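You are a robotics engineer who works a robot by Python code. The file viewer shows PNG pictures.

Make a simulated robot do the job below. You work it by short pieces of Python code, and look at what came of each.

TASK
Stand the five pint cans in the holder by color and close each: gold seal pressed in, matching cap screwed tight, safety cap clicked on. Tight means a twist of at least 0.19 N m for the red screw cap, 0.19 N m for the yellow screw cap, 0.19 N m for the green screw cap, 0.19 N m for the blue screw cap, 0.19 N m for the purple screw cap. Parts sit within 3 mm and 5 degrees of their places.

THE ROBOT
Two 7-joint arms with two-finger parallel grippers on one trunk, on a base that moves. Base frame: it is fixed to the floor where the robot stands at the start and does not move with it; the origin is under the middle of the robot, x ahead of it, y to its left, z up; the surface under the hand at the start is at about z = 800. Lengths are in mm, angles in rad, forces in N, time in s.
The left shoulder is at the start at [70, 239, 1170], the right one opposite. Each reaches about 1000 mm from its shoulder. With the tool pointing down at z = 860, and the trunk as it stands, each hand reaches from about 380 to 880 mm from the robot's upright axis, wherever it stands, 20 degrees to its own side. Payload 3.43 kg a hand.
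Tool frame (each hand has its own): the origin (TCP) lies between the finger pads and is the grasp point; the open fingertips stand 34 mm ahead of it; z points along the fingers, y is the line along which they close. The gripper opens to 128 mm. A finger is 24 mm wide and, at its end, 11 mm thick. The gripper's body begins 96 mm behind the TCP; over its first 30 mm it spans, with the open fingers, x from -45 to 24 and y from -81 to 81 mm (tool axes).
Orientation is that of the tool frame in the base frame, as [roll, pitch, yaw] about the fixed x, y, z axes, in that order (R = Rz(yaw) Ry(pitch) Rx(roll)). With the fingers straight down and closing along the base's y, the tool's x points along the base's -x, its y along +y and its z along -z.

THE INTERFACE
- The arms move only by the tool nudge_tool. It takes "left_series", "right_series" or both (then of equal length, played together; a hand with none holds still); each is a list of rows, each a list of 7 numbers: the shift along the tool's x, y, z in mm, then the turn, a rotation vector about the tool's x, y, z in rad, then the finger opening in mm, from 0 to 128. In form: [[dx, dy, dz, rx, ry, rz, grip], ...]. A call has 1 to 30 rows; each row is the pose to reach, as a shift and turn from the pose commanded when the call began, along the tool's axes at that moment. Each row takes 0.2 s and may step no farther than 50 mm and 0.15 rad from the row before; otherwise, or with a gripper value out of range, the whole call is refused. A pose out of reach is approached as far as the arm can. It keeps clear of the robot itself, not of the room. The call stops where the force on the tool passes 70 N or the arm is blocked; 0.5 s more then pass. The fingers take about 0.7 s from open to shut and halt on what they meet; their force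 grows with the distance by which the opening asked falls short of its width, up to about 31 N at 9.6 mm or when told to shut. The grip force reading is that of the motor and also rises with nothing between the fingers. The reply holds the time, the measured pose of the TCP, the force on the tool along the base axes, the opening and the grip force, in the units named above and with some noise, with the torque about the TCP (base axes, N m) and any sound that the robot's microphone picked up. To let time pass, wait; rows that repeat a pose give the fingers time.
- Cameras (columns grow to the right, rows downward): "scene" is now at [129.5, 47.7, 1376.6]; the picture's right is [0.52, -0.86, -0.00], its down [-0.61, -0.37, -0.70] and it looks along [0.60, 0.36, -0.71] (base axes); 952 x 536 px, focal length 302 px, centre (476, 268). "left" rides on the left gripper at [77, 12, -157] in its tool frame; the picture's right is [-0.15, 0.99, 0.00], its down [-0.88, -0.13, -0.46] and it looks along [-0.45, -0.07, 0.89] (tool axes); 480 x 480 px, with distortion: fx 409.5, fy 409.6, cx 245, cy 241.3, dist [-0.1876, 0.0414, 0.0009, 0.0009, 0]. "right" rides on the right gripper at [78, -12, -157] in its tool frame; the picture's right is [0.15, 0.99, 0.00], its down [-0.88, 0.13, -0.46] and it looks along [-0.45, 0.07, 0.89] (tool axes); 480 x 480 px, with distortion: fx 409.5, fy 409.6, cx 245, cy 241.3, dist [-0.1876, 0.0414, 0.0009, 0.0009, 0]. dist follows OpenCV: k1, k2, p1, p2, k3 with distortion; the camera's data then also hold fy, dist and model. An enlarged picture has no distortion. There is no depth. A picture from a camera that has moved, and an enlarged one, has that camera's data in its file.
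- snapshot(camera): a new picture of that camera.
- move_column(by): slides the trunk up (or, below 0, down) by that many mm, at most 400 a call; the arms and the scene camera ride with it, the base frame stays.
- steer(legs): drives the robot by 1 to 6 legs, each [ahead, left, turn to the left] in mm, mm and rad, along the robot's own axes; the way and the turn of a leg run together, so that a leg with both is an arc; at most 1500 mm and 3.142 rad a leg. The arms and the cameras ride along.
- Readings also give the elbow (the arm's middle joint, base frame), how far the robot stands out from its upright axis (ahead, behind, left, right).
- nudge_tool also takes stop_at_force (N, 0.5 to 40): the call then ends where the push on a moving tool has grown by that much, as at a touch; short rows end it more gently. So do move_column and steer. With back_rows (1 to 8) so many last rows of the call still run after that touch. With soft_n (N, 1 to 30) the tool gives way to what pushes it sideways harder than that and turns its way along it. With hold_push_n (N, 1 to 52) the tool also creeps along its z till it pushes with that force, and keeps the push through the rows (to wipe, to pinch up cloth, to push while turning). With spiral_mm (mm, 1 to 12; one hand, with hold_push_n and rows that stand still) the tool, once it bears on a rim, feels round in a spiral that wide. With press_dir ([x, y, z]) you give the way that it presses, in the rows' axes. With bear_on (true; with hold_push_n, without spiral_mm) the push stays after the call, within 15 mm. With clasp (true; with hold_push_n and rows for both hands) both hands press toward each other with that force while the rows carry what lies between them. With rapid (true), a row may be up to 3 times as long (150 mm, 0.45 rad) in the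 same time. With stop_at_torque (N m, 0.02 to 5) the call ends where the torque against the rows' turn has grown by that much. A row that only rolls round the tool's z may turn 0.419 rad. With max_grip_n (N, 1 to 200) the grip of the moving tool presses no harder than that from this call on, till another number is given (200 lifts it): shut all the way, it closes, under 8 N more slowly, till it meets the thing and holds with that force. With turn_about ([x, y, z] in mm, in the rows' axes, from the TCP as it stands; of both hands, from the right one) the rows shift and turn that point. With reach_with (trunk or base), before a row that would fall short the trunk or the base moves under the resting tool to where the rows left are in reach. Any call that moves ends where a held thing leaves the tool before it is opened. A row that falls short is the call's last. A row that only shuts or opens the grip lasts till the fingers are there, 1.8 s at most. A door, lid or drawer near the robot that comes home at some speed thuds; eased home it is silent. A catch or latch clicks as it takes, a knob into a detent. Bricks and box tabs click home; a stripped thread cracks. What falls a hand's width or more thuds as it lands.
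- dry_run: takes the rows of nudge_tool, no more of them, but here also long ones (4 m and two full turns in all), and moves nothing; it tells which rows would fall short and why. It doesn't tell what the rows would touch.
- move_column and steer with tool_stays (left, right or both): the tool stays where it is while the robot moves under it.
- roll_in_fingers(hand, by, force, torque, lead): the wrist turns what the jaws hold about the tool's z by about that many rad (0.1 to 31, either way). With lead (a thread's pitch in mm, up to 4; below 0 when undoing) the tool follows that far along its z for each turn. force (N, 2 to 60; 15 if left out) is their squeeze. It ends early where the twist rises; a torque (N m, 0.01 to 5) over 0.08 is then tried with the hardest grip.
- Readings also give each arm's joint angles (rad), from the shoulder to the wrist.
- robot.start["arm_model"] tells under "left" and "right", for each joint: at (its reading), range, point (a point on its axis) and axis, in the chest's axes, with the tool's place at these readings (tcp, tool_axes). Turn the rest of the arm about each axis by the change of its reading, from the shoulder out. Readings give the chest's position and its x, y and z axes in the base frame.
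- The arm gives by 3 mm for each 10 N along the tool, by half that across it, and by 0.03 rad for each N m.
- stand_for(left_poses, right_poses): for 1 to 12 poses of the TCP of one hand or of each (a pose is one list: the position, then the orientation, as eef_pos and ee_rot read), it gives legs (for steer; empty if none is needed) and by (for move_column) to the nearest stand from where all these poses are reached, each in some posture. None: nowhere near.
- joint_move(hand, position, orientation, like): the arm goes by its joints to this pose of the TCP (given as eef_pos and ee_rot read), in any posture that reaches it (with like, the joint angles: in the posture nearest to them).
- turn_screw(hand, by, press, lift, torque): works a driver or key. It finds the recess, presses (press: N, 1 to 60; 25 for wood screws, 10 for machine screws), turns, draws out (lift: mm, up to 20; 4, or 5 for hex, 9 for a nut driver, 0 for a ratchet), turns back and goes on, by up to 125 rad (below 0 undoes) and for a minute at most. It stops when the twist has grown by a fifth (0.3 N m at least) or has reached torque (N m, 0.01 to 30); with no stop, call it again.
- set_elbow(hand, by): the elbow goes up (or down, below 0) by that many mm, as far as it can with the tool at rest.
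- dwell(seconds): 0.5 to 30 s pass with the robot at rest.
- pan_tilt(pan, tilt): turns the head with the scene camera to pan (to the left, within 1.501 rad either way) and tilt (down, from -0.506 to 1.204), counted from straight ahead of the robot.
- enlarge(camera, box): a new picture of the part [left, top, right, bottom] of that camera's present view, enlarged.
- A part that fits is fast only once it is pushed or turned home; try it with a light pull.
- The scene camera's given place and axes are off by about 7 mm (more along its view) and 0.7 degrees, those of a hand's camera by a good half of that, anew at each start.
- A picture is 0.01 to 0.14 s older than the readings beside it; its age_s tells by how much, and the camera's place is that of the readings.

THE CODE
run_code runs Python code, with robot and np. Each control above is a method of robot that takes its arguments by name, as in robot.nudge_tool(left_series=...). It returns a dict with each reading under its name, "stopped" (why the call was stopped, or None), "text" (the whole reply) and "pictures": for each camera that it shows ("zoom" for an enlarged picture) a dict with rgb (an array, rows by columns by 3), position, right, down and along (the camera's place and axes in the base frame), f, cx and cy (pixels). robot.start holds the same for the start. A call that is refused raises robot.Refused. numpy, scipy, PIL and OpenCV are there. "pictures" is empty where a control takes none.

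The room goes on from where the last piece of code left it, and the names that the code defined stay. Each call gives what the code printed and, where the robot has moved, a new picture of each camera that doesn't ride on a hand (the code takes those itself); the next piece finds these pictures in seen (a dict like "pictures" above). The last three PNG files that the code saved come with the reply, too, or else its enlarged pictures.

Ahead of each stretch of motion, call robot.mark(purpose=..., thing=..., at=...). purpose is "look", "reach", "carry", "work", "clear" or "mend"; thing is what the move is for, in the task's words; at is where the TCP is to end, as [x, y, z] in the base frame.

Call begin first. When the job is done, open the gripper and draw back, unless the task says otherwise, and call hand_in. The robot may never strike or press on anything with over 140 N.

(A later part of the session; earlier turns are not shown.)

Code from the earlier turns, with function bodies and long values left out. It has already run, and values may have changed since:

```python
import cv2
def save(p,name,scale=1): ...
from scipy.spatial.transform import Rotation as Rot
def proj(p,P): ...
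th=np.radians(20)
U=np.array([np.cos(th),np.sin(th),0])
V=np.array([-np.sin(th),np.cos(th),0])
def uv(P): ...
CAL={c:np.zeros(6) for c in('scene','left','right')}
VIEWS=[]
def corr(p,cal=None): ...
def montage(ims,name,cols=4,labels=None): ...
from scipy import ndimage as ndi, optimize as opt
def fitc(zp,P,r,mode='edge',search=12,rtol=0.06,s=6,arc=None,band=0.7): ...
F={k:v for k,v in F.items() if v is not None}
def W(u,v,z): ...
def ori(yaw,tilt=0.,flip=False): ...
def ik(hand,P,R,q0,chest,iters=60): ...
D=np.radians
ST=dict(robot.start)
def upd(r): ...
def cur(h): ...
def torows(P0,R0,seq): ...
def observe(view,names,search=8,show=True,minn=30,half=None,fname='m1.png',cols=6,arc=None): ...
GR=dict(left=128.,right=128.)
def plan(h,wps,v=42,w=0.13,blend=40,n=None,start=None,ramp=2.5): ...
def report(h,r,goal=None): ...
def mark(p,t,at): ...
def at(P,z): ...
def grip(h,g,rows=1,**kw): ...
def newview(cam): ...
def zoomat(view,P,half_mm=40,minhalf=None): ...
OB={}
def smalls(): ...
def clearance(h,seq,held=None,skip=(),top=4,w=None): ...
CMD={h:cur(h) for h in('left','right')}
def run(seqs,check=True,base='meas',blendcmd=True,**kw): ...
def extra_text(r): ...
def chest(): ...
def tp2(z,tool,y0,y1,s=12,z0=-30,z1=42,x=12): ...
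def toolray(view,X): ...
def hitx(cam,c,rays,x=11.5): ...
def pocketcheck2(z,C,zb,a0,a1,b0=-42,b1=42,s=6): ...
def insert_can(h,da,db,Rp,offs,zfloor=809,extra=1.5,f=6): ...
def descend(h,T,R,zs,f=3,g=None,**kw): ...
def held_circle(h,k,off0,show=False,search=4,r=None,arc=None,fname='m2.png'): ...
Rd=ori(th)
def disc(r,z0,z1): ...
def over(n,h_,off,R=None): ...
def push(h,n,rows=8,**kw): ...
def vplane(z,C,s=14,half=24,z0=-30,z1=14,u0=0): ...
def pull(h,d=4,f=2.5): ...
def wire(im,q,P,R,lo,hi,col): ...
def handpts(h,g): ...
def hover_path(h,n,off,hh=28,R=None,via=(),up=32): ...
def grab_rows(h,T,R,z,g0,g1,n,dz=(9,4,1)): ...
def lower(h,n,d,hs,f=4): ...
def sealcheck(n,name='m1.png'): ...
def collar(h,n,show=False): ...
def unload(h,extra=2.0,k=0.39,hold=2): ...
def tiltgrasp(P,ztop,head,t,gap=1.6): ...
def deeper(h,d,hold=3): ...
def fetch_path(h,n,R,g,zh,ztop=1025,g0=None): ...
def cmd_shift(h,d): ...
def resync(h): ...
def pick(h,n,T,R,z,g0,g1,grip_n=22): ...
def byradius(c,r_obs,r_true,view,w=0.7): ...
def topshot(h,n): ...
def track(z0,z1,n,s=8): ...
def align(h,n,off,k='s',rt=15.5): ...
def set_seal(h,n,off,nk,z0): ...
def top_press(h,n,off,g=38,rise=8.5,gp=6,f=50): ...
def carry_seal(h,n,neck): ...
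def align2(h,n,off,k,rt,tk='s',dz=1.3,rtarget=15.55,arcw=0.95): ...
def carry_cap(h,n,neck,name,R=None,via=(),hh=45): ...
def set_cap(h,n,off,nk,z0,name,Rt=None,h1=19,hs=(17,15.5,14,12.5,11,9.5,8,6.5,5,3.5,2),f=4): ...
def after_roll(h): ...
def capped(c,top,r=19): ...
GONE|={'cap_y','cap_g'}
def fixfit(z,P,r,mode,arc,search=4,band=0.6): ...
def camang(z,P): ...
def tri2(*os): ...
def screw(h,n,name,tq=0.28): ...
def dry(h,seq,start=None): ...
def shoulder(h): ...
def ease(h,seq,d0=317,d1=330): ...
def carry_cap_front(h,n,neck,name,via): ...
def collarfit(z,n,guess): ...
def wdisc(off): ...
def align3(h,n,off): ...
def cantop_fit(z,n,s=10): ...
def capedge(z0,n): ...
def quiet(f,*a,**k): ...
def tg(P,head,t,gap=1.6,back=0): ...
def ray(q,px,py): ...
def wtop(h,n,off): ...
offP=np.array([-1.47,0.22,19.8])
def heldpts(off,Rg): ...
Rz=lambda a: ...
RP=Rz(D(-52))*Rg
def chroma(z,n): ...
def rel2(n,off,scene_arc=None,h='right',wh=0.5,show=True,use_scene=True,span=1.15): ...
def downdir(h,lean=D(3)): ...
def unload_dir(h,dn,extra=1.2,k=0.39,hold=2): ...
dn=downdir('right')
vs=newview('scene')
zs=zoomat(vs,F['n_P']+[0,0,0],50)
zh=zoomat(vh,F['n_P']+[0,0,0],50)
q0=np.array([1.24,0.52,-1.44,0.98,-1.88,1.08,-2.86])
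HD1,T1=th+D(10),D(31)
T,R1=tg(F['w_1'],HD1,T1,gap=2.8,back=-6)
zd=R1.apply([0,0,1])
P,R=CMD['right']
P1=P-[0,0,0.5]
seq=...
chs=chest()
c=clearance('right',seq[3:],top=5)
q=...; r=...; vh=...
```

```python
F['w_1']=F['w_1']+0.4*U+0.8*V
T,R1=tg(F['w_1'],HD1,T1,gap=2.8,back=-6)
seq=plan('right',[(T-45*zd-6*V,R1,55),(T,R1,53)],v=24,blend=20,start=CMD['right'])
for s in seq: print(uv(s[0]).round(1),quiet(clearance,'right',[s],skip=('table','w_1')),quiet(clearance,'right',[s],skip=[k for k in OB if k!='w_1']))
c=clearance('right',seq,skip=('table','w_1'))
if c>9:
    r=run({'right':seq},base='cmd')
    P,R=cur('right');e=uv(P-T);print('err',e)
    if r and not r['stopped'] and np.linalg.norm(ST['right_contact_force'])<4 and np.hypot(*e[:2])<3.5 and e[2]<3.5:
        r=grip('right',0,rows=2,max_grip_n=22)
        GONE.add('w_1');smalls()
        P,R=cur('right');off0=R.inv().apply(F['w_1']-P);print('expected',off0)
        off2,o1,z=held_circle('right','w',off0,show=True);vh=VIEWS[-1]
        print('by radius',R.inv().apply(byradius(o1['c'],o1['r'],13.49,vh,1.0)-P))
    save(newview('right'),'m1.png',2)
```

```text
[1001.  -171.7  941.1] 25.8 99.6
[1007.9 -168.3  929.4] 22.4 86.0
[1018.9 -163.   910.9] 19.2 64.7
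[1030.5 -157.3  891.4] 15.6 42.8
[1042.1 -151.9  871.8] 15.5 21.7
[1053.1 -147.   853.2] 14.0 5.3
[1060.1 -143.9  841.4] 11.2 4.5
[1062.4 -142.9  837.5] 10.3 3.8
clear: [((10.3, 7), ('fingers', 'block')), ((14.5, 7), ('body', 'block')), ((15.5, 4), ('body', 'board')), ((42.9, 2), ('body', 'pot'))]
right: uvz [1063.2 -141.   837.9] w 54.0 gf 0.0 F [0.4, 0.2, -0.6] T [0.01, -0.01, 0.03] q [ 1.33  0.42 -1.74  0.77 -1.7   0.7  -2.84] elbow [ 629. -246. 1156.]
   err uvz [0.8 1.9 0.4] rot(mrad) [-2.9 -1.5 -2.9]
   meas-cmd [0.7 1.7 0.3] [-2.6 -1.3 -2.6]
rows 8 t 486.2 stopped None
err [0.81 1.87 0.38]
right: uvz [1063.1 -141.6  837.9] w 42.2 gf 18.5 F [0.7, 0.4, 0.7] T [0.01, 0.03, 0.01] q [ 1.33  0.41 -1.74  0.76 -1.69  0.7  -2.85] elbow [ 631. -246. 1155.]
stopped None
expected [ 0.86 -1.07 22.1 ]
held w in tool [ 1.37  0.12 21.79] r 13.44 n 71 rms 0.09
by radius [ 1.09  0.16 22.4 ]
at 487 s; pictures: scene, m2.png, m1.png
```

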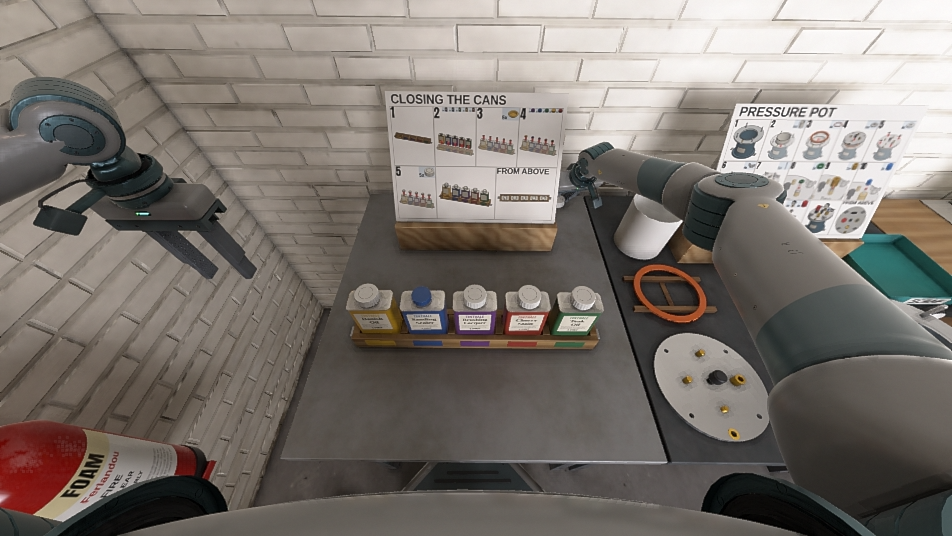

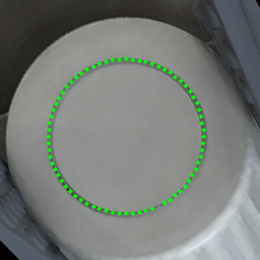

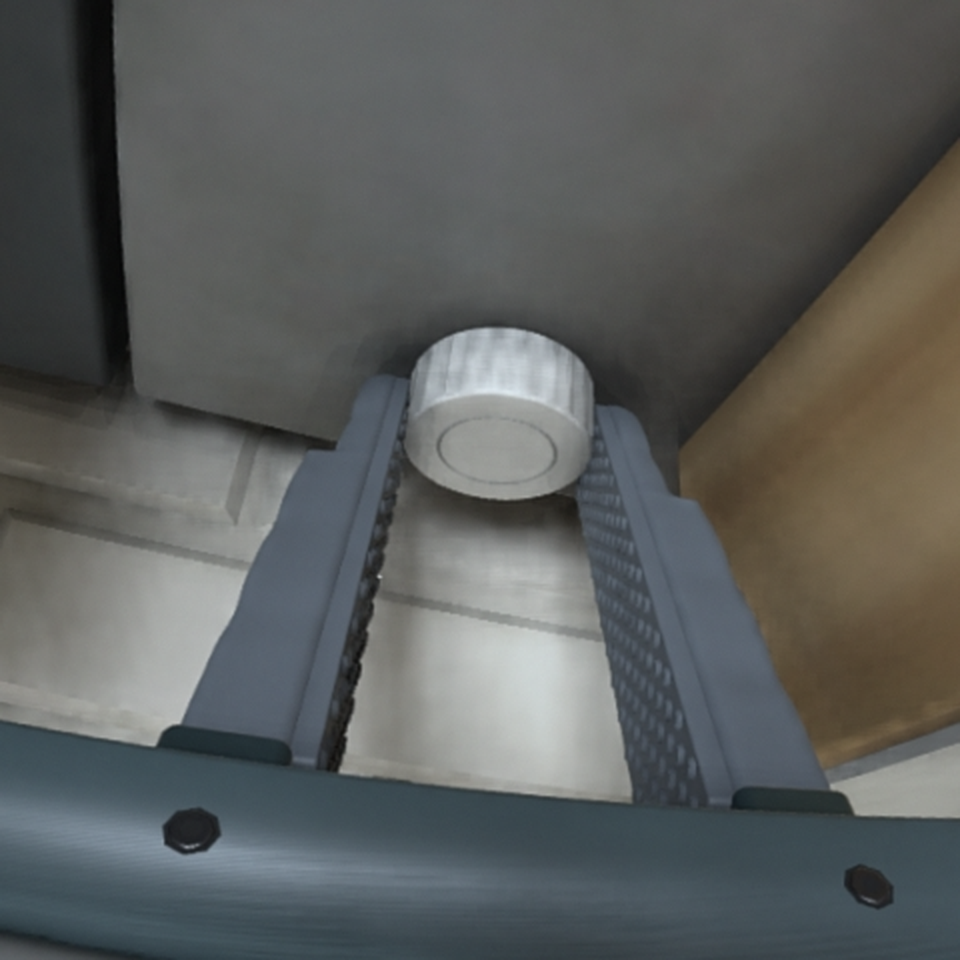

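```python
Pg,Rg=cur('right');offB=np.array([1.25,0.14,22.05]);HP=heldpts(offB,Rg)
cam=corr(newview('scene'))['position'];print(uv(cam))
def hidden(P,R,X):
    s=np.linspace(0.004,0.75,260);Y=X[:,None]+s[None,:,None]*(cam-X)[:,None];L=R.inv().apply((Y-P).reshape(-1,3)).reshape(Y.shape);x,y,z=L[...,0],L[...,1],L[...,2]
    fin=(np.abs(x)<12)&(np.abs(y)>21.3)&(np.abs(y)<38)&(z>-96)&(z<34)
    body=(np.abs(x)<24)&(np.abs(y)<66)&(z>-143)&(z<-96)
    wr=(np.hypot(x,y)<50)&(z<-143)&(z>-290)
    cm=(x>58)&(x<106)&(np.abs(y+12)<19)&(z>-197)&(z<-146)
    return (fin|body|wr|cm).any(1)
a=np.linspace(0,2*np.pi,36,endpoint=False);circ=np.c_[np.cos(a),np.sin(a),0*a]
q0=np.array([1.62,0.14,-1.76,2.17,-1.76,1.69,-0.4])
for dy in (-25,-35,-45,-55,-65,-75):
    RB=Rz(D(dy))*Rg;TB=over('n_B',28,offB,RB)
    ring=F['n_B']+[0,0,28]+13.5*circ;a0=np.arctan2(*(cam-F['n_B'])[1::-1]);aa=a0+np.linspace(-1,1,15);edge=F['n_B']-[0,0,10.6]+18.4*np.c_[np.cos(aa),np.sin(aa),0*aa]
    q,e,pts=ik('right',TB,RB,q0,chest(),200)
    print(dy+10,''.join('x' if t else '.' for t in hidden(TB,RB,ring)),''.join('x' if t else '.' for t in hidden(TB,RB,edge)),round(e),q.round(2),uv(pts[5]).round())
```

```text
[ 298.99  131.06 1453.88]
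-15 xxxxxxxxxxxxxxxxxxxxxxxxxxxxxxxxxxxx x.....xxxxxxxxx 0 [ 1.7  -0.15 -1.8   2.07 -1.9   1.72 -0.65] [ 487.  268. 1210.]
-25 xxxxxxxxxxxxxxxxxxxxxxxxxxxxxxxxxxxx xxxxxx......... 0 [ 1.69 -0.18 -1.79  2.   -1.83  1.77 -0.52] [ 495.  290. 1210.]
-35 .xxxxxxxxxxxxxxxxxxxxxxxxxxxxxxx.... .............xx 0 [ 1.68 -0.21 -1.78  1.92 -1.76  1.81 -0.41] [ 506.  310. 1210.]
-45 .......xxxxxxxxxxxxxxxxxxxxxxx...... ...........xxxx 0 [ 1.67 -0.23 -1.77  1.84 -1.69  1.85 -0.3 ] [ 521.  327. 1210.]
-55 ........xxxxxxxxxxxxxxxxxxxx........ ........xxxxxxx 0 [ 1.66 -0.24 -1.77  1.76 -1.62  1.87 -0.19] [ 539.  342. 1210.]
-65 .........xxxxxxxxxxxxxxxxxx......... .....xxxxxxxxxx 0 [ 1.64 -0.25 -1.76  1.68 -1.56  1.9  -0.08] [ 559.  353. 1210.]
at 487 s; pictures: none, as the robot has not moved
```

```python
RB=Rz(D(-58))*Rg;TB=over('n_B',50,offB,RB)
P,R=CMD['right']
seq=plan('right',[(P-45*zd-6*V,R,0),(P-190*zd-24*V,R,0),(W(850,-150,1025),Rz(D(-6))*Rg,0),(W(740,-40,1038),Rz(D(-20))*Rg,0),(TB+[0,0,6]+28*U-60*V,Rz(D(-51))*Rg,0),(TB,RB,0)],blend=[20,50,50,60,30],start=CMD['right'])
q=np.array(ST['right_joint angles']);chs=chest()
for s in seq:
    q,e,pts=ik('right',s[0],s[1],q,chs,100);print(uv(s[0]).round(1),round(e),q.round(2),uv(pts[3]).round(),quiet(clearance,'right',[s],held=HP,w=43,skip=('table',)))
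c=clearance('right',seq,held=HP,w=43,skip=('table',),top=5)
if c>9 and dry('right',seq):
    mark('carry','safety cap for the blue can',over('n_B',8,offB,RB))
    r=run({'right':seq},base='cmd')
    vh=newview('right');save(vh,'m3.png',2)
    vs=newview('scene');zs=zoomat(vs,F['n_B']+[0,0,20],60);save(zs,'m2.png')
    d=rel2('n_B',offB,scene_arc=(D(-60),D(60)),wh=0.25,span=0.9)
```

```text
[1058.3 -144.5  844.6] 0 [ 1.34  0.42 -1.74  0.77 -1.69  0.71 -2.86] [ 630. -250. 1157.] 16.8
[1045.8 -150.   865.7] 0 [ 1.38  0.49 -1.77  0.91 -1.74  0.73 -2.76] [ 623. -277. 1175.] 15.6
[1026.  -158.5  899.1] 0 [ 1.44  0.57 -1.79  1.09 -1.79  0.77 -2.66] [ 611. -311. 1201.] 15.8
[1005.2 -167.2  934.3] 0 [ 1.51  0.65 -1.8   1.23 -1.82  0.82 -2.59] [ 597. -340. 1225.] 21.2
[ 983.8 -175.6  969.2] 0 [ 1.57  0.72 -1.8   1.36 -1.83  0.87 -2.54] [ 581. -365. 1247.] 42.7
[ 953.2 -177.1  997.2] 0 [ 1.62  0.79 -1.81  1.51 -1.87  0.93 -2.44] [ 562. -388. 1265.] 52.4
[ 915.  -168.9 1011.2] 0 [ 1.66  0.84 -1.82  1.68 -1.94  0.99 -2.29] [ 546. -405. 1275.] 47.1
[ 876.  -156.2 1019.3] 0 [ 1.69  0.88 -1.83  1.83 -2.    1.07 -2.13] [ 535. -416. 1281.] 49.4
[ 840.  -136.1 1025.7] 0 [ 1.7   0.88 -1.83  1.97 -2.06  1.16 -1.95] [ 533. -417. 1286.] 68.9
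[ 808.7 -108.7 1029.9] 0 [ 1.71  0.85 -1.82  2.08 -2.1   1.26 -1.76] [ 544. -406. 1290.] 85.7
[ 779.3  -79.2 1033.4] 0 [ 1.71  0.79 -1.81  2.17 -2.12  1.37 -1.58] [ 561. -387. 1293.] 110.5
[ 752.   -47.7 1036. ] 0 [ 1.71  0.7  -1.8   2.23 -2.11  1.48 -1.39] [ 584. -357. 1296.] 114.4
[ 728.6  -13.  1037.4] 0 [ 1.7   0.59 -1.78  2.26 -2.08  1.59 -1.19] [ 610. -317. 1297.] 93.2
[ 709.4   24.2 1037.4] 0 [ 1.69  0.46 -1.76  2.25 -2.03  1.69 -1.01] [ 634. -267. 1296.] 69.1
[ 691.4   61.9 1037. ] 0 [ 1.67  0.33 -1.73  2.22 -1.97  1.78 -0.84] [ 652. -214. 1293.] 57.7
[ 673.4   99.7 1036.7] 0 [ 1.66  0.21 -1.71  2.16 -1.9   1.85 -0.69] [ 662. -161. 1288.] 44.6
[ 655.4  137.5 1036.3] 0 [ 1.64  0.09 -1.69  2.09 -1.84  1.9  -0.56] [ 666. -110. 1283.] 28.6
[ 637.5  175.2 1035.6] 0 [ 1.63 -0.03 -1.67  2.   -1.78  1.95 -0.44] [ 664.  -61. 1276.] 27.5
[ 620.6  211.1 1032.9] 0 [ 1.64 -0.13 -1.68  1.91 -1.72  1.95 -0.34] [ 657.  -16. 1280.] 29.5
[ 610.1  233.8 1030.6] 0 [ 1.63 -0.2  -1.68  1.84 -1.7   1.96 -0.3 ] [ 650.   10. 1275.] 27.3
[ 606.5  241.3 1029.9] 0 [ 1.62 -0.22 -1.68  1.82 -1.69  1.97 -0.28] [ 648.   19. 1274.] 26.7
clear: [((15.6, 1), ('body', 'board')), ((16.8, 0), ('fingers', 'block')), ((21.7, 0), ('body', 'block')), ((26.7, 20), ('held', 'neck_b')), ((27.5, 17), ('held', 'neck_p'))]
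dry: every row is in reach
right: uvz [ 605.9  240.3 1032.6] w 42.2 gf 18.7 F [-0.2, 0.4, -0.5] T [0.03, 0.03, 0.0] q [ 1.8  -0.24 -1.81  1.85 -1.56  1.75 -0.26] elbow [ 637.   28. 1341.]
   err uvz [-0.6 -1.1  2.7] rot(mrad) [-2.6 -0.1  4.1]
   meas-cmd [-0.6 -1.   2.5] [-2.4 -0.1  3.7]
rows 21 t 492.1 stopped None
right ring [-1.19 -0.59 52.74] 13.42 72 | screw cap [  0.06  -1.89 -10.6 ] 18.78 72 | diff [-1.25  1.3 ] per mm up [-1.07  1.01]
    top edge [ 0.2  -1.06  3.  ] 16.93 49
scene ring [-0.26 -1.14 52.74] 13.55 70 | screw cap [  0.92   0.26 -10.6 ] 18.2 69 | diff [-1.18 -1.4 ] per mm up [-0.71 -0.23]
    top edge [ 1.46 -0.01  3.  ] 18.78 55
offset uv [ 0.47 -0.79] height 50.9 (arm 52.7 ) resid [-0.22 -0.28  0.22  0.28 -0.47]
at 492 s; pictures: scene, m3.png, m2.png, m1.png
```

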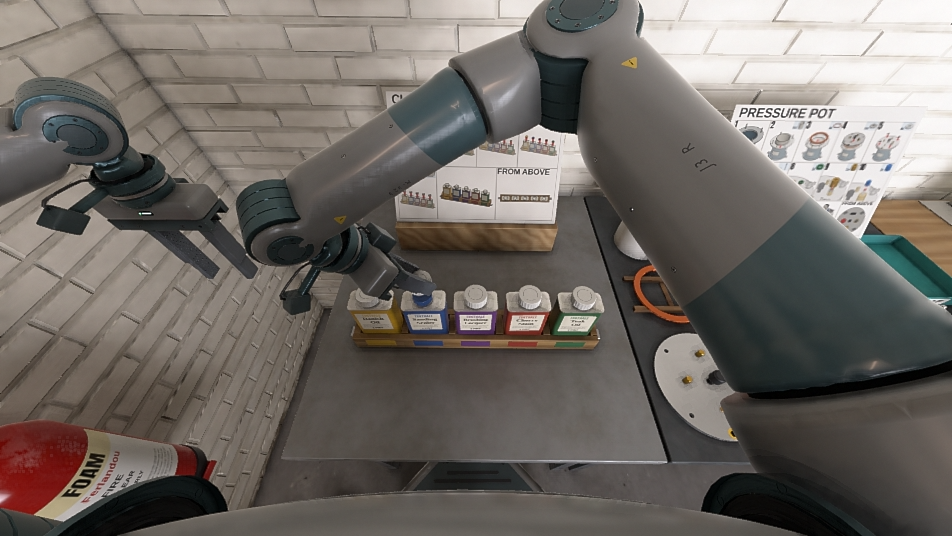

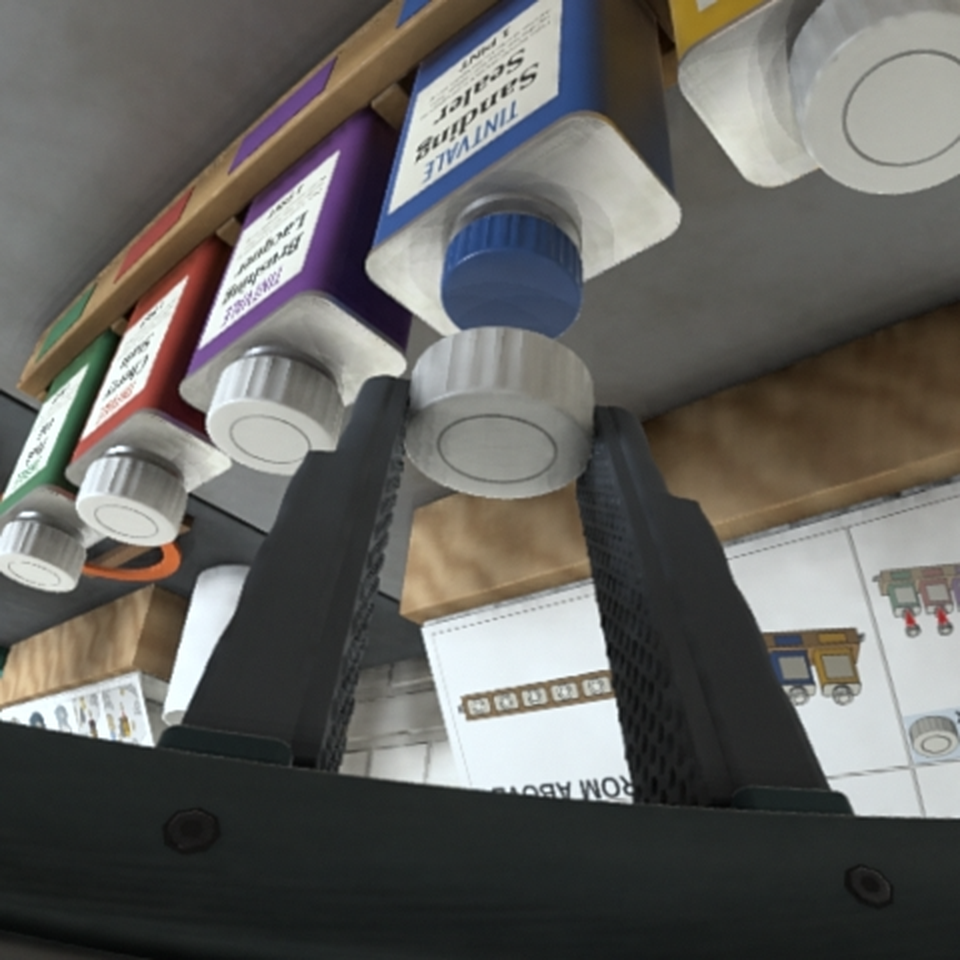

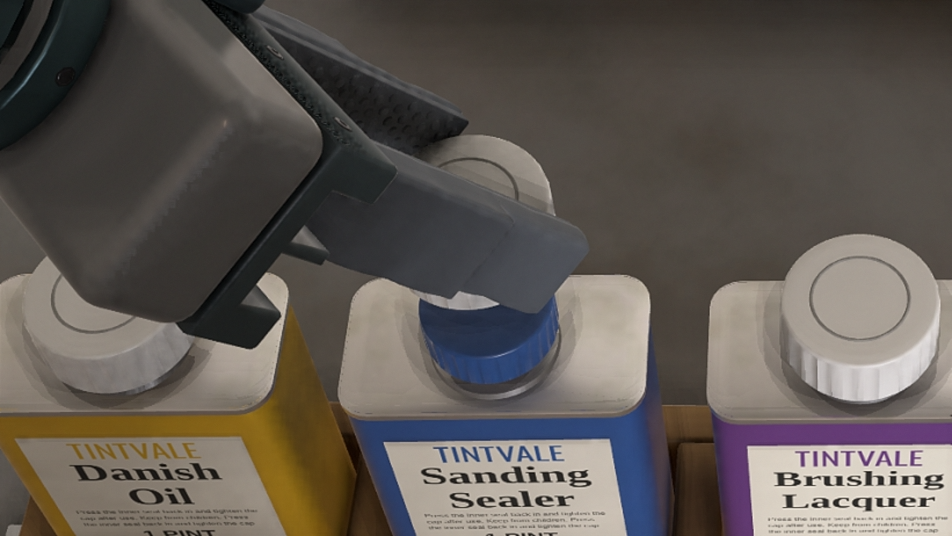

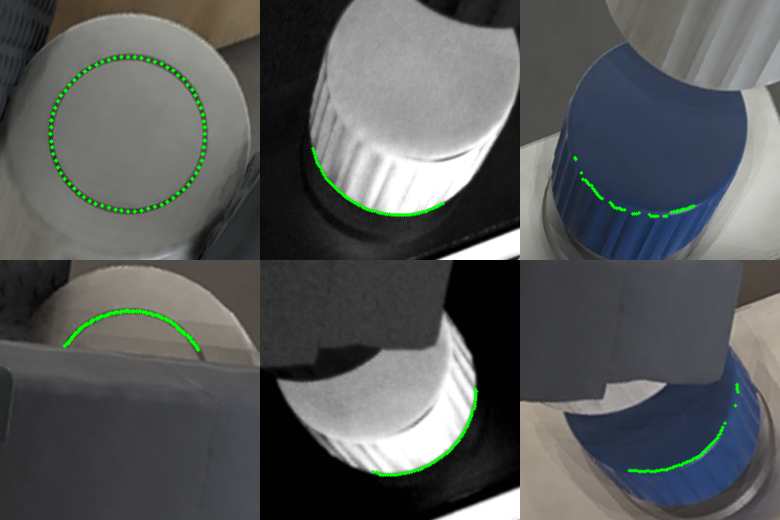

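```python
P,R=cur('right');T=P-d+[0,0,28]
clearance('right',[(P-d+[0,0,2],RB,57)],skip=('neck_b',))
r=run({'right':plan('right',[(T,RB)],v=14)})
d=rel2('n_B',offB,scene_arc=(D(-60),D(60)),wh=0.15,span=0.8)
```

```text
clear: [((5.6, 0), ('fingers', 'can_b')), ((26.7, 0), ('fingers', 'can_p')), ((31.2, 0), ('fingers', 'can_y')), ((37.7, 0), ('fingers', 'neck_y'))]
right: uvz [ 604.7  242.7 1008.1] w 42.2 gf 18.5 F [0.0, 0.1, 0.0] T [-0.02, 0.0, 0.0] q [ 1.77 -0.25 -1.84  1.84 -1.59  1.73 -0.23] elbow [ 636.   34. 1330.]
   err uvz [-0.8  1.7 -1.6] rot(mrad) [ 5.4 -0.  -7.8]
   meas-cmd [-1.2  0.6  0.7] [ 2.7 -0.1 -3.7]
rows 5 t 493.5 stopped None
right ring [-2.55  1.97 28.18] 13.35 72 | screw cap [ -1.05  -0.83 -10.6 ] 18.79 72 | diff [-1.51  2.8 ] per mm up [-1.05  1.  ]
scene ring [ 0.06  2.21 28.18] 13.61 72 | screw cap [  0.84   0.46 -10.6 ] 18.29 72 | diff [-0.78  1.75] per mm up [-0.68 -0.22]
offset uv [-0.34  1.91] height 27.3 (arm 28.2 ) resid [ 0.17  0.1  -0.17 -0.1  -0.14]
at 493 s; pictures: scene, m1.png
```

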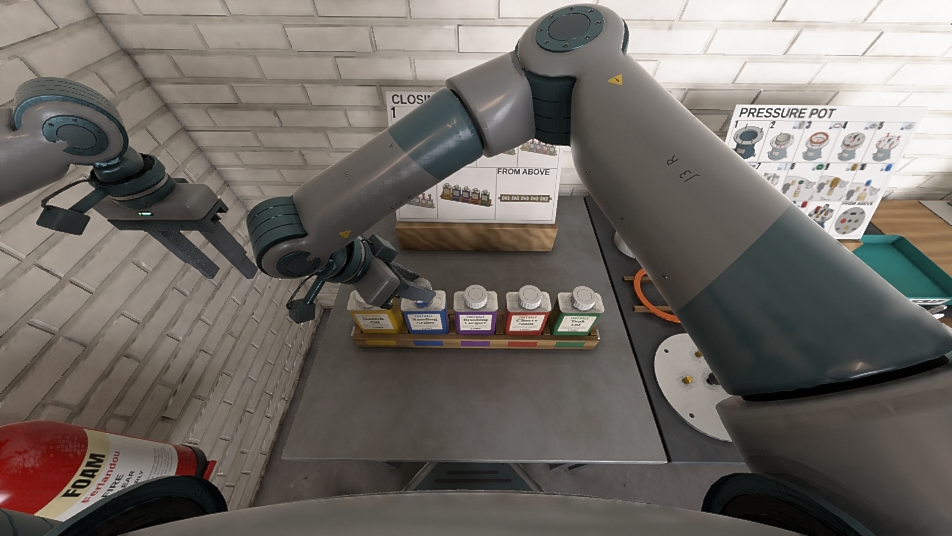

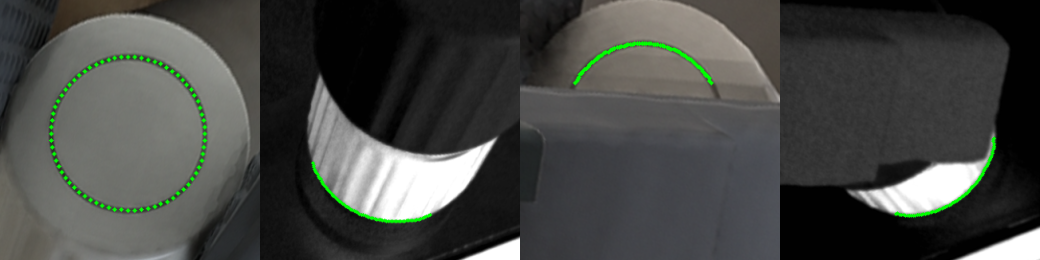

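```python
d2=np.r_[d[:2]*0.7,d[2]]
hh=lower('right','n_B',d2,(26.2,25.2,24.2,23,21.5,20,18,16,14,12,10,8.5,7,5.5,4),f=4)
vs=newview('scene');zs=zoomat(vs,F['n_B']+[0,0,0],50);save(zs,'m2.png')
vh=newview('right');zh=zoomat(vh,F['n_B']+[0,0,0],50);save(zh,'m1.png',1.5)
```

```text
right: uvz [605.8 240.5 991.4] w 42.2 gf 18.3 F [0.0, 0.9, 0.6] T [-0.03, 0.0, -0.02] q [ 1.74 -0.26 -1.87  1.83 -1.62  1.72 -0.22] elbow [ 638.   37. 1315.]
   err uvz [ 0.9 -0.9  6.6] rot(mrad) [-2.1 -0.7  3.5]
   meas-cmd [-0.3 -0.2 -0. ] [ 0.6 -0.7 -0.2]
rows 15 t 497.0 stopped stopped in row 15 (right hand): the force on the tool changed by as much as was asked; the commanded pose now lies on the row's line, as far along as the tool got
height over lip 10.6
at 497 s; pictures: scene, m2.png, m1.png
```

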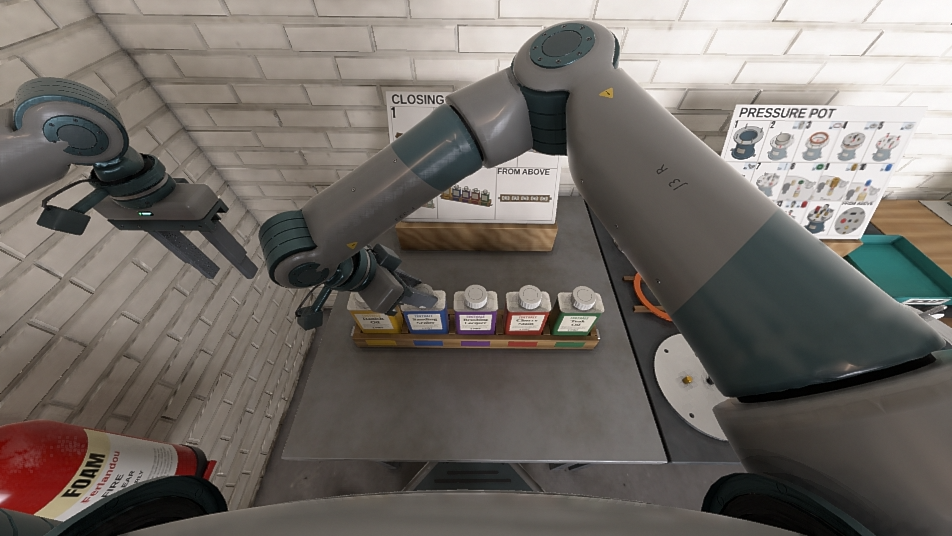

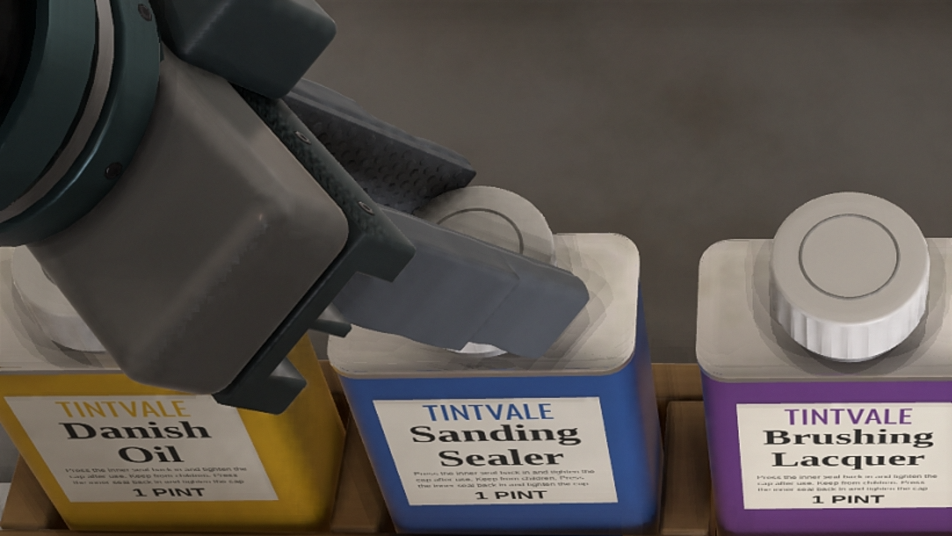

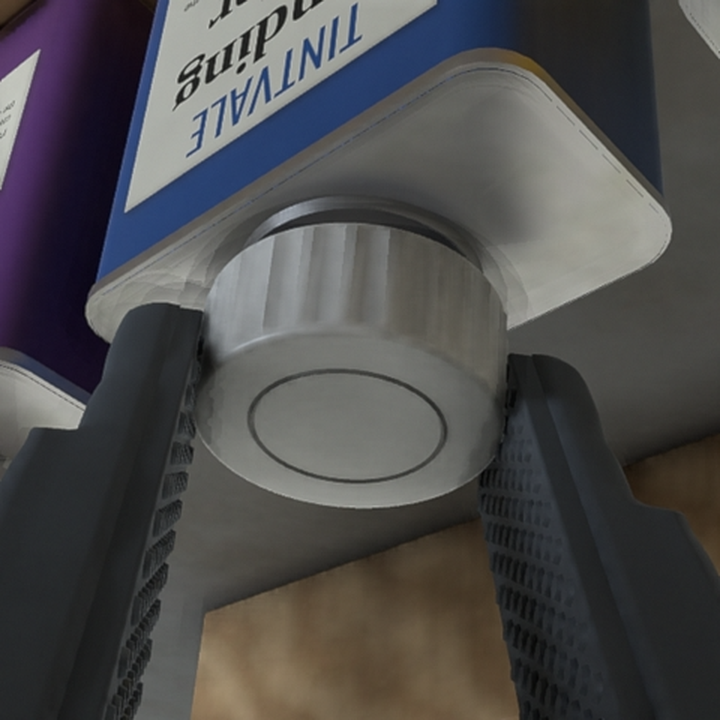

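```python
dn=downdir('right',D(4));print(dn)
mark('work','safety cap for the blue can',over('n_B',7,offB,RB))
r=push('right',40,10,max_grip_n=200,press_dir=[float(x) for x in dn])
if 'snap' in r['text']: r=unload_dir('right',dn)
wtop('right','n_B',offB)
vs=newview('scene');zs=zoomat(vs,F['n_B']+[0,0,0],50);save(zs,'m2.png')
vh=newview('right');zh=zoomat(vh,F['n_B']+[0,0,0],50);save(zh,'m1.png',1.5)
```

```text
[ 0.45 -0.    0.89]
right: uvz [605.3 240.5 986.5] w 42.1 gf 30.5 F [0.5, -1.9, 37.8] T [-0.33, -0.34, 0.0] q [ 1.74 -0.27 -1.89  1.82 -1.63  1.72 -0.22] elbow [ 638.   42. 1313.]
moved [-0.54 -0.02 -4.9 ] t 499.2 stopped None
   >> heard: snap
right: uvz [607.1 239.7 987.8] w 42.1 gf 30.2 F [1.9, 0.1, -4.2] T [-0.06, -0.11, -0.05] q [ 1.74 -0.26 -1.88  1.83 -1.62  1.72 -0.22] elbow [ 640.   35. 1313.]
moved [ 1.85 -0.78  1.3 ] mean [0.88, -0.83, -2.49]
cap top in tool [-0.16  0.29 22.69] from lip [ 1.75 -2.64  8.11]
at 500 s; pictures: scene, m2.png, m1.png
```

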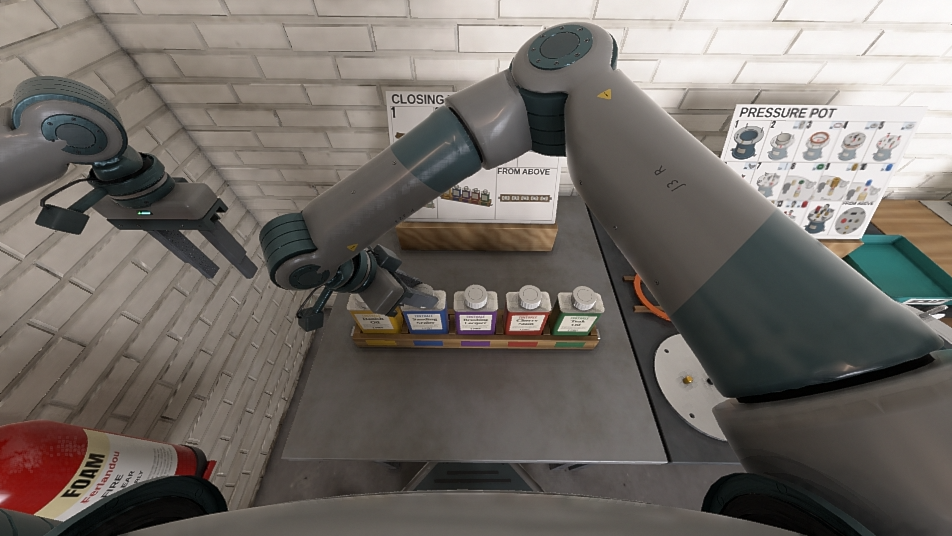

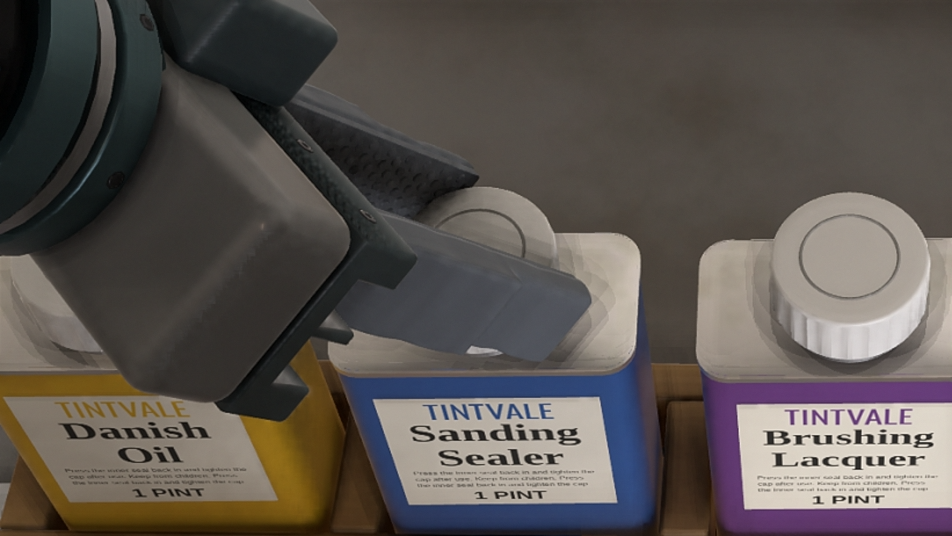

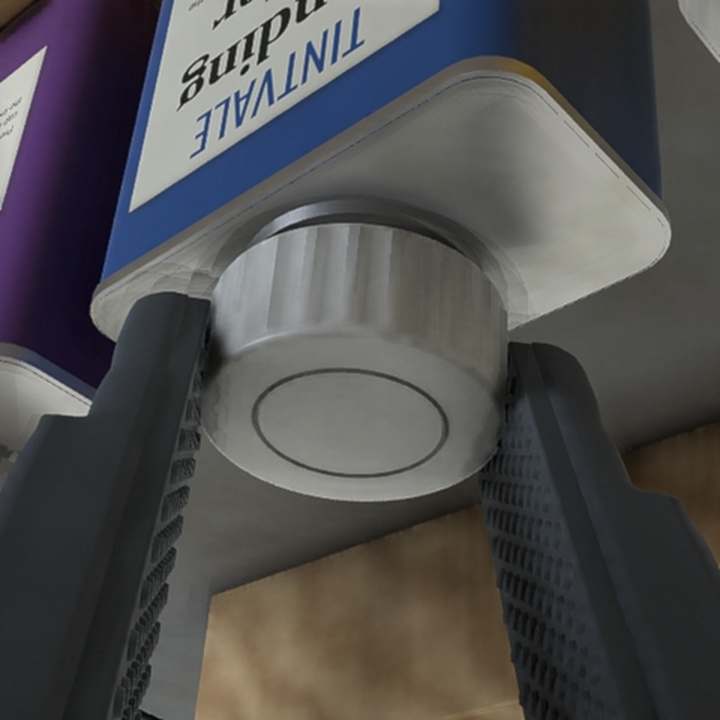

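```python
capped('b',9,22)
P,R=CMD['right'];P1=P-[0,0,1.0]
GR['right']=60.
mark('clear','safety cap for the blue can',at(P,1045))
seq=[(P1,R,60.)]+plan('right',[(at(P,1045),R,60)],start=(P1,R))
r=run({'right':seq},base='cmd')
def ringpose(os_,P0,r=13.49):
    "centre and normal of a ring from the rays of one or more fits"
    rays=[]
    for o,z in os_:
        q=corr(z);Dw=o['D']@(z['Rm']@Rot.from_rotvec(CAL[z['cam']][3:]).as_matrix()).T;rays.append((q['position'],Dw))
    def f(x):
        nrm=x[3]*U+x[4]*V+[0,0,1.];nrm/=np.linalg.norm(nrm);c=P0+x[:3];e=[]
        for p,Dw in rays:
            X=p+Dw*(((c-p)@nrm)/(Dw@nrm))[:,None];e.append(np.linalg.norm(X-c,axis=1)-r)
        return np.concatenate(e)
    s=opt.least_squares(f,np.zeros(5),loss='cauchy',f_scale=0.1);return uv(s.x[:3]),np.degrees(s.x[3:]),np.std(s.fun)
vh=newview('right');save(vh,'m3.png',2);ims=[]
for n in ('n_B','n_P','n_R'):
    z=zoomat(vh,F[n]+[0,0,0],36)
    if z is None: continue
    o=fitc(z,F[n]+[0,0,8],13.49,'line',search=5,rtol=0.04,band=1.2)
    if o: print(n,o['n'],ringpose([(o,z)],F[n]+[0,0,8]));ims.append(z['rgb'])
montage(ims,'m1.png',3)
```

```text
right: uvz [ 606.1  241.  1045.1] w 60.2 gf 0.0 F [-0.3, -0.5, 0.5] T [0.0, 0.0, 0.0] q [ 1.82 -0.23 -1.78  1.85 -1.54  1.77 -0.26] elbow [ 636.   25. 1351.]
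   err uvz [0.  0.3 0.1] rot(mrad) [-2.3 -1.9 -1.8]
   meas-cmd [0.  0.3 0.1] [-2.1 -1.7 -1.6]
rows 5 t 501.8 stopped None
n_B 72 (array([0.05, 0.63, 0.36]), array([0.22, 0.16]), np.float64(0.04127661288158281))
n_P 50 (array([ 0.31, -0.51,  0.07]), array([0.08, 0.21]), np.float64(0.07083506948161358))
n_R 72 (array([-0.72, -0.1 ,  0.24]), array([-0.  ,  0.17]), np.float64(0.08470908318464185))
at 502 s; pictures: scene, m3.png, m1.png
```

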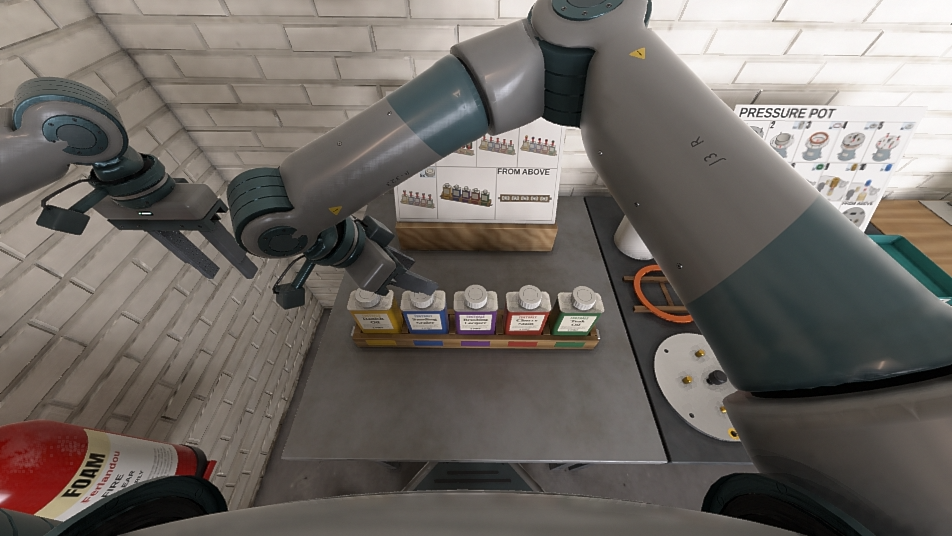

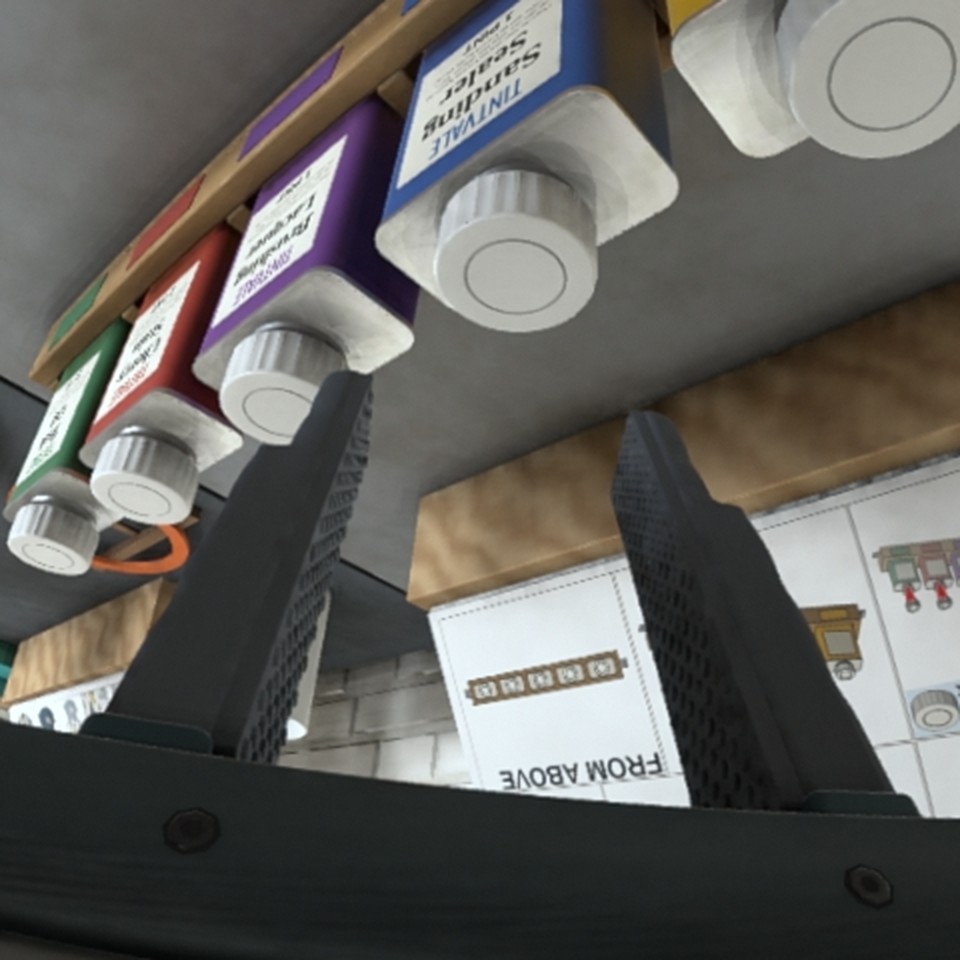

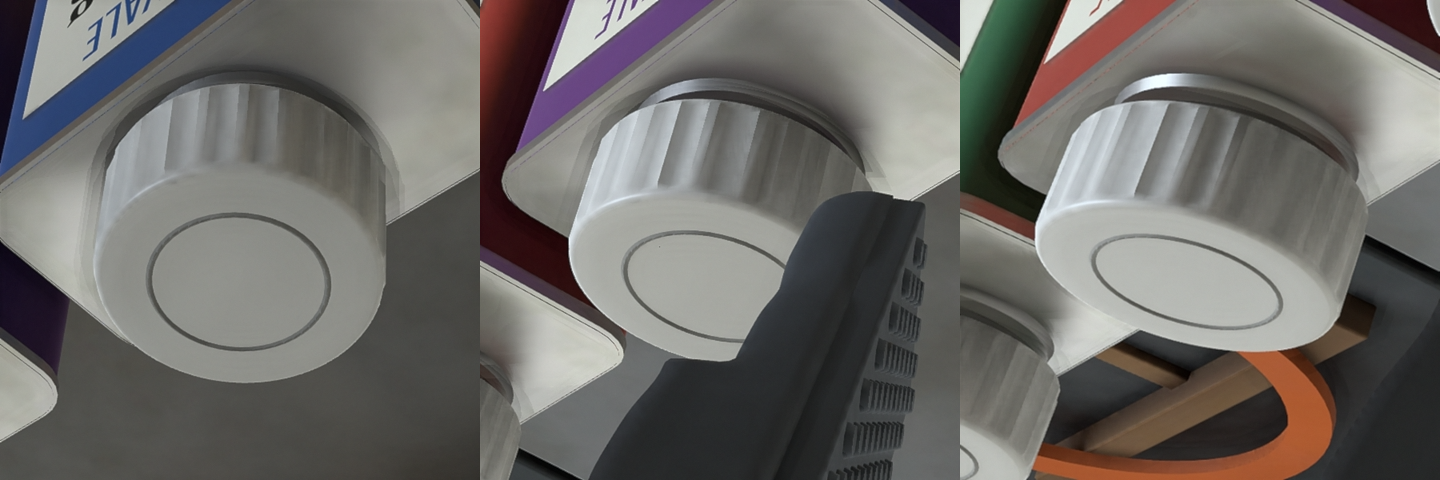

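```python
P,R=CMD['right'];END=W(610,-270,1075)
seq=plan('right',[(END,Rd,60)],start=CMD['right'])
c=clearance('right',seq,top=3)
if c>20 and dry('right',seq):
    mark('clear','the five closed cans',END)
    r=run({'right':seq},base='cmd')
vs=newview('scene');ims=[]
for n in ('n_Y','n_B','n_P','n_R','n_G'):
    z=zoomat(vs,F[n]+[0,0,0],40)
    o=fitc(z,F[n]+[0,0,8],13.49,'line',search=5,rtol=0.04,band=1.0)
    rp=ringpose([(o,z)],F[n]+[0,0,8]);of=fixfit(z,F[n]+[0,0,8],13.49,'line',None)
    print(n,o['n'],'ring at lip+8:',uv(of['cf']-F[n])[:2],'tilt deg',rp[1])
z=zoomat(vs,F['n_P']+[0,0,-70],190);save(z,'m1.png',1.5)
z=zoomat(vs,W(950,126,1010),200);save(z,'m2.png',1.5)
```

```text
clear: [((40.7, 0), ('fingers', 'neck_b')), ((45.2, 2), ('fingers', 'neck_p')), ((51.1, 6), ('fingers', 'neck_r'))]
dry: every row is in reach
right: uvz [ 608.2 -271.2 1077.6] w 60.2 gf 0.1 F [1.1, 1.3, -0.2] T [0.03, -0.01, 0.03] q [ 1.9   1.32 -1.77  2.22 -1.44  1.61 -2.25] elbow [ 367. -514. 1294.]
   err uvz [-1.8 -1.2  2.6] rot(mrad) [-0.4 -2.  -4.5]
   meas-cmd [-1.6 -1.1  2.3] [-0.4 -1.8 -4. ]
rows 15 t 505.5 stopped None
n_Y 72 ring at lip+8: [-0.58  1.06] tilt deg [-0.08  0.02]
n_B 72 ring at lip+8: [0.31 0.72] tilt deg [-0.04  0.02]
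n_P 72 ring at lip+8: [0.4  0.14] tilt deg [-0.09  0.03]
n_R 72 ring at lip+8: [-0.51  0.74] tilt deg [ 0.12 -0.07]
n_G 72 ring at lip+8: [0.02 1.16] tilt deg [0.14 0.02]
at 505 s; pictures: scene, m1.png, m2.png
```

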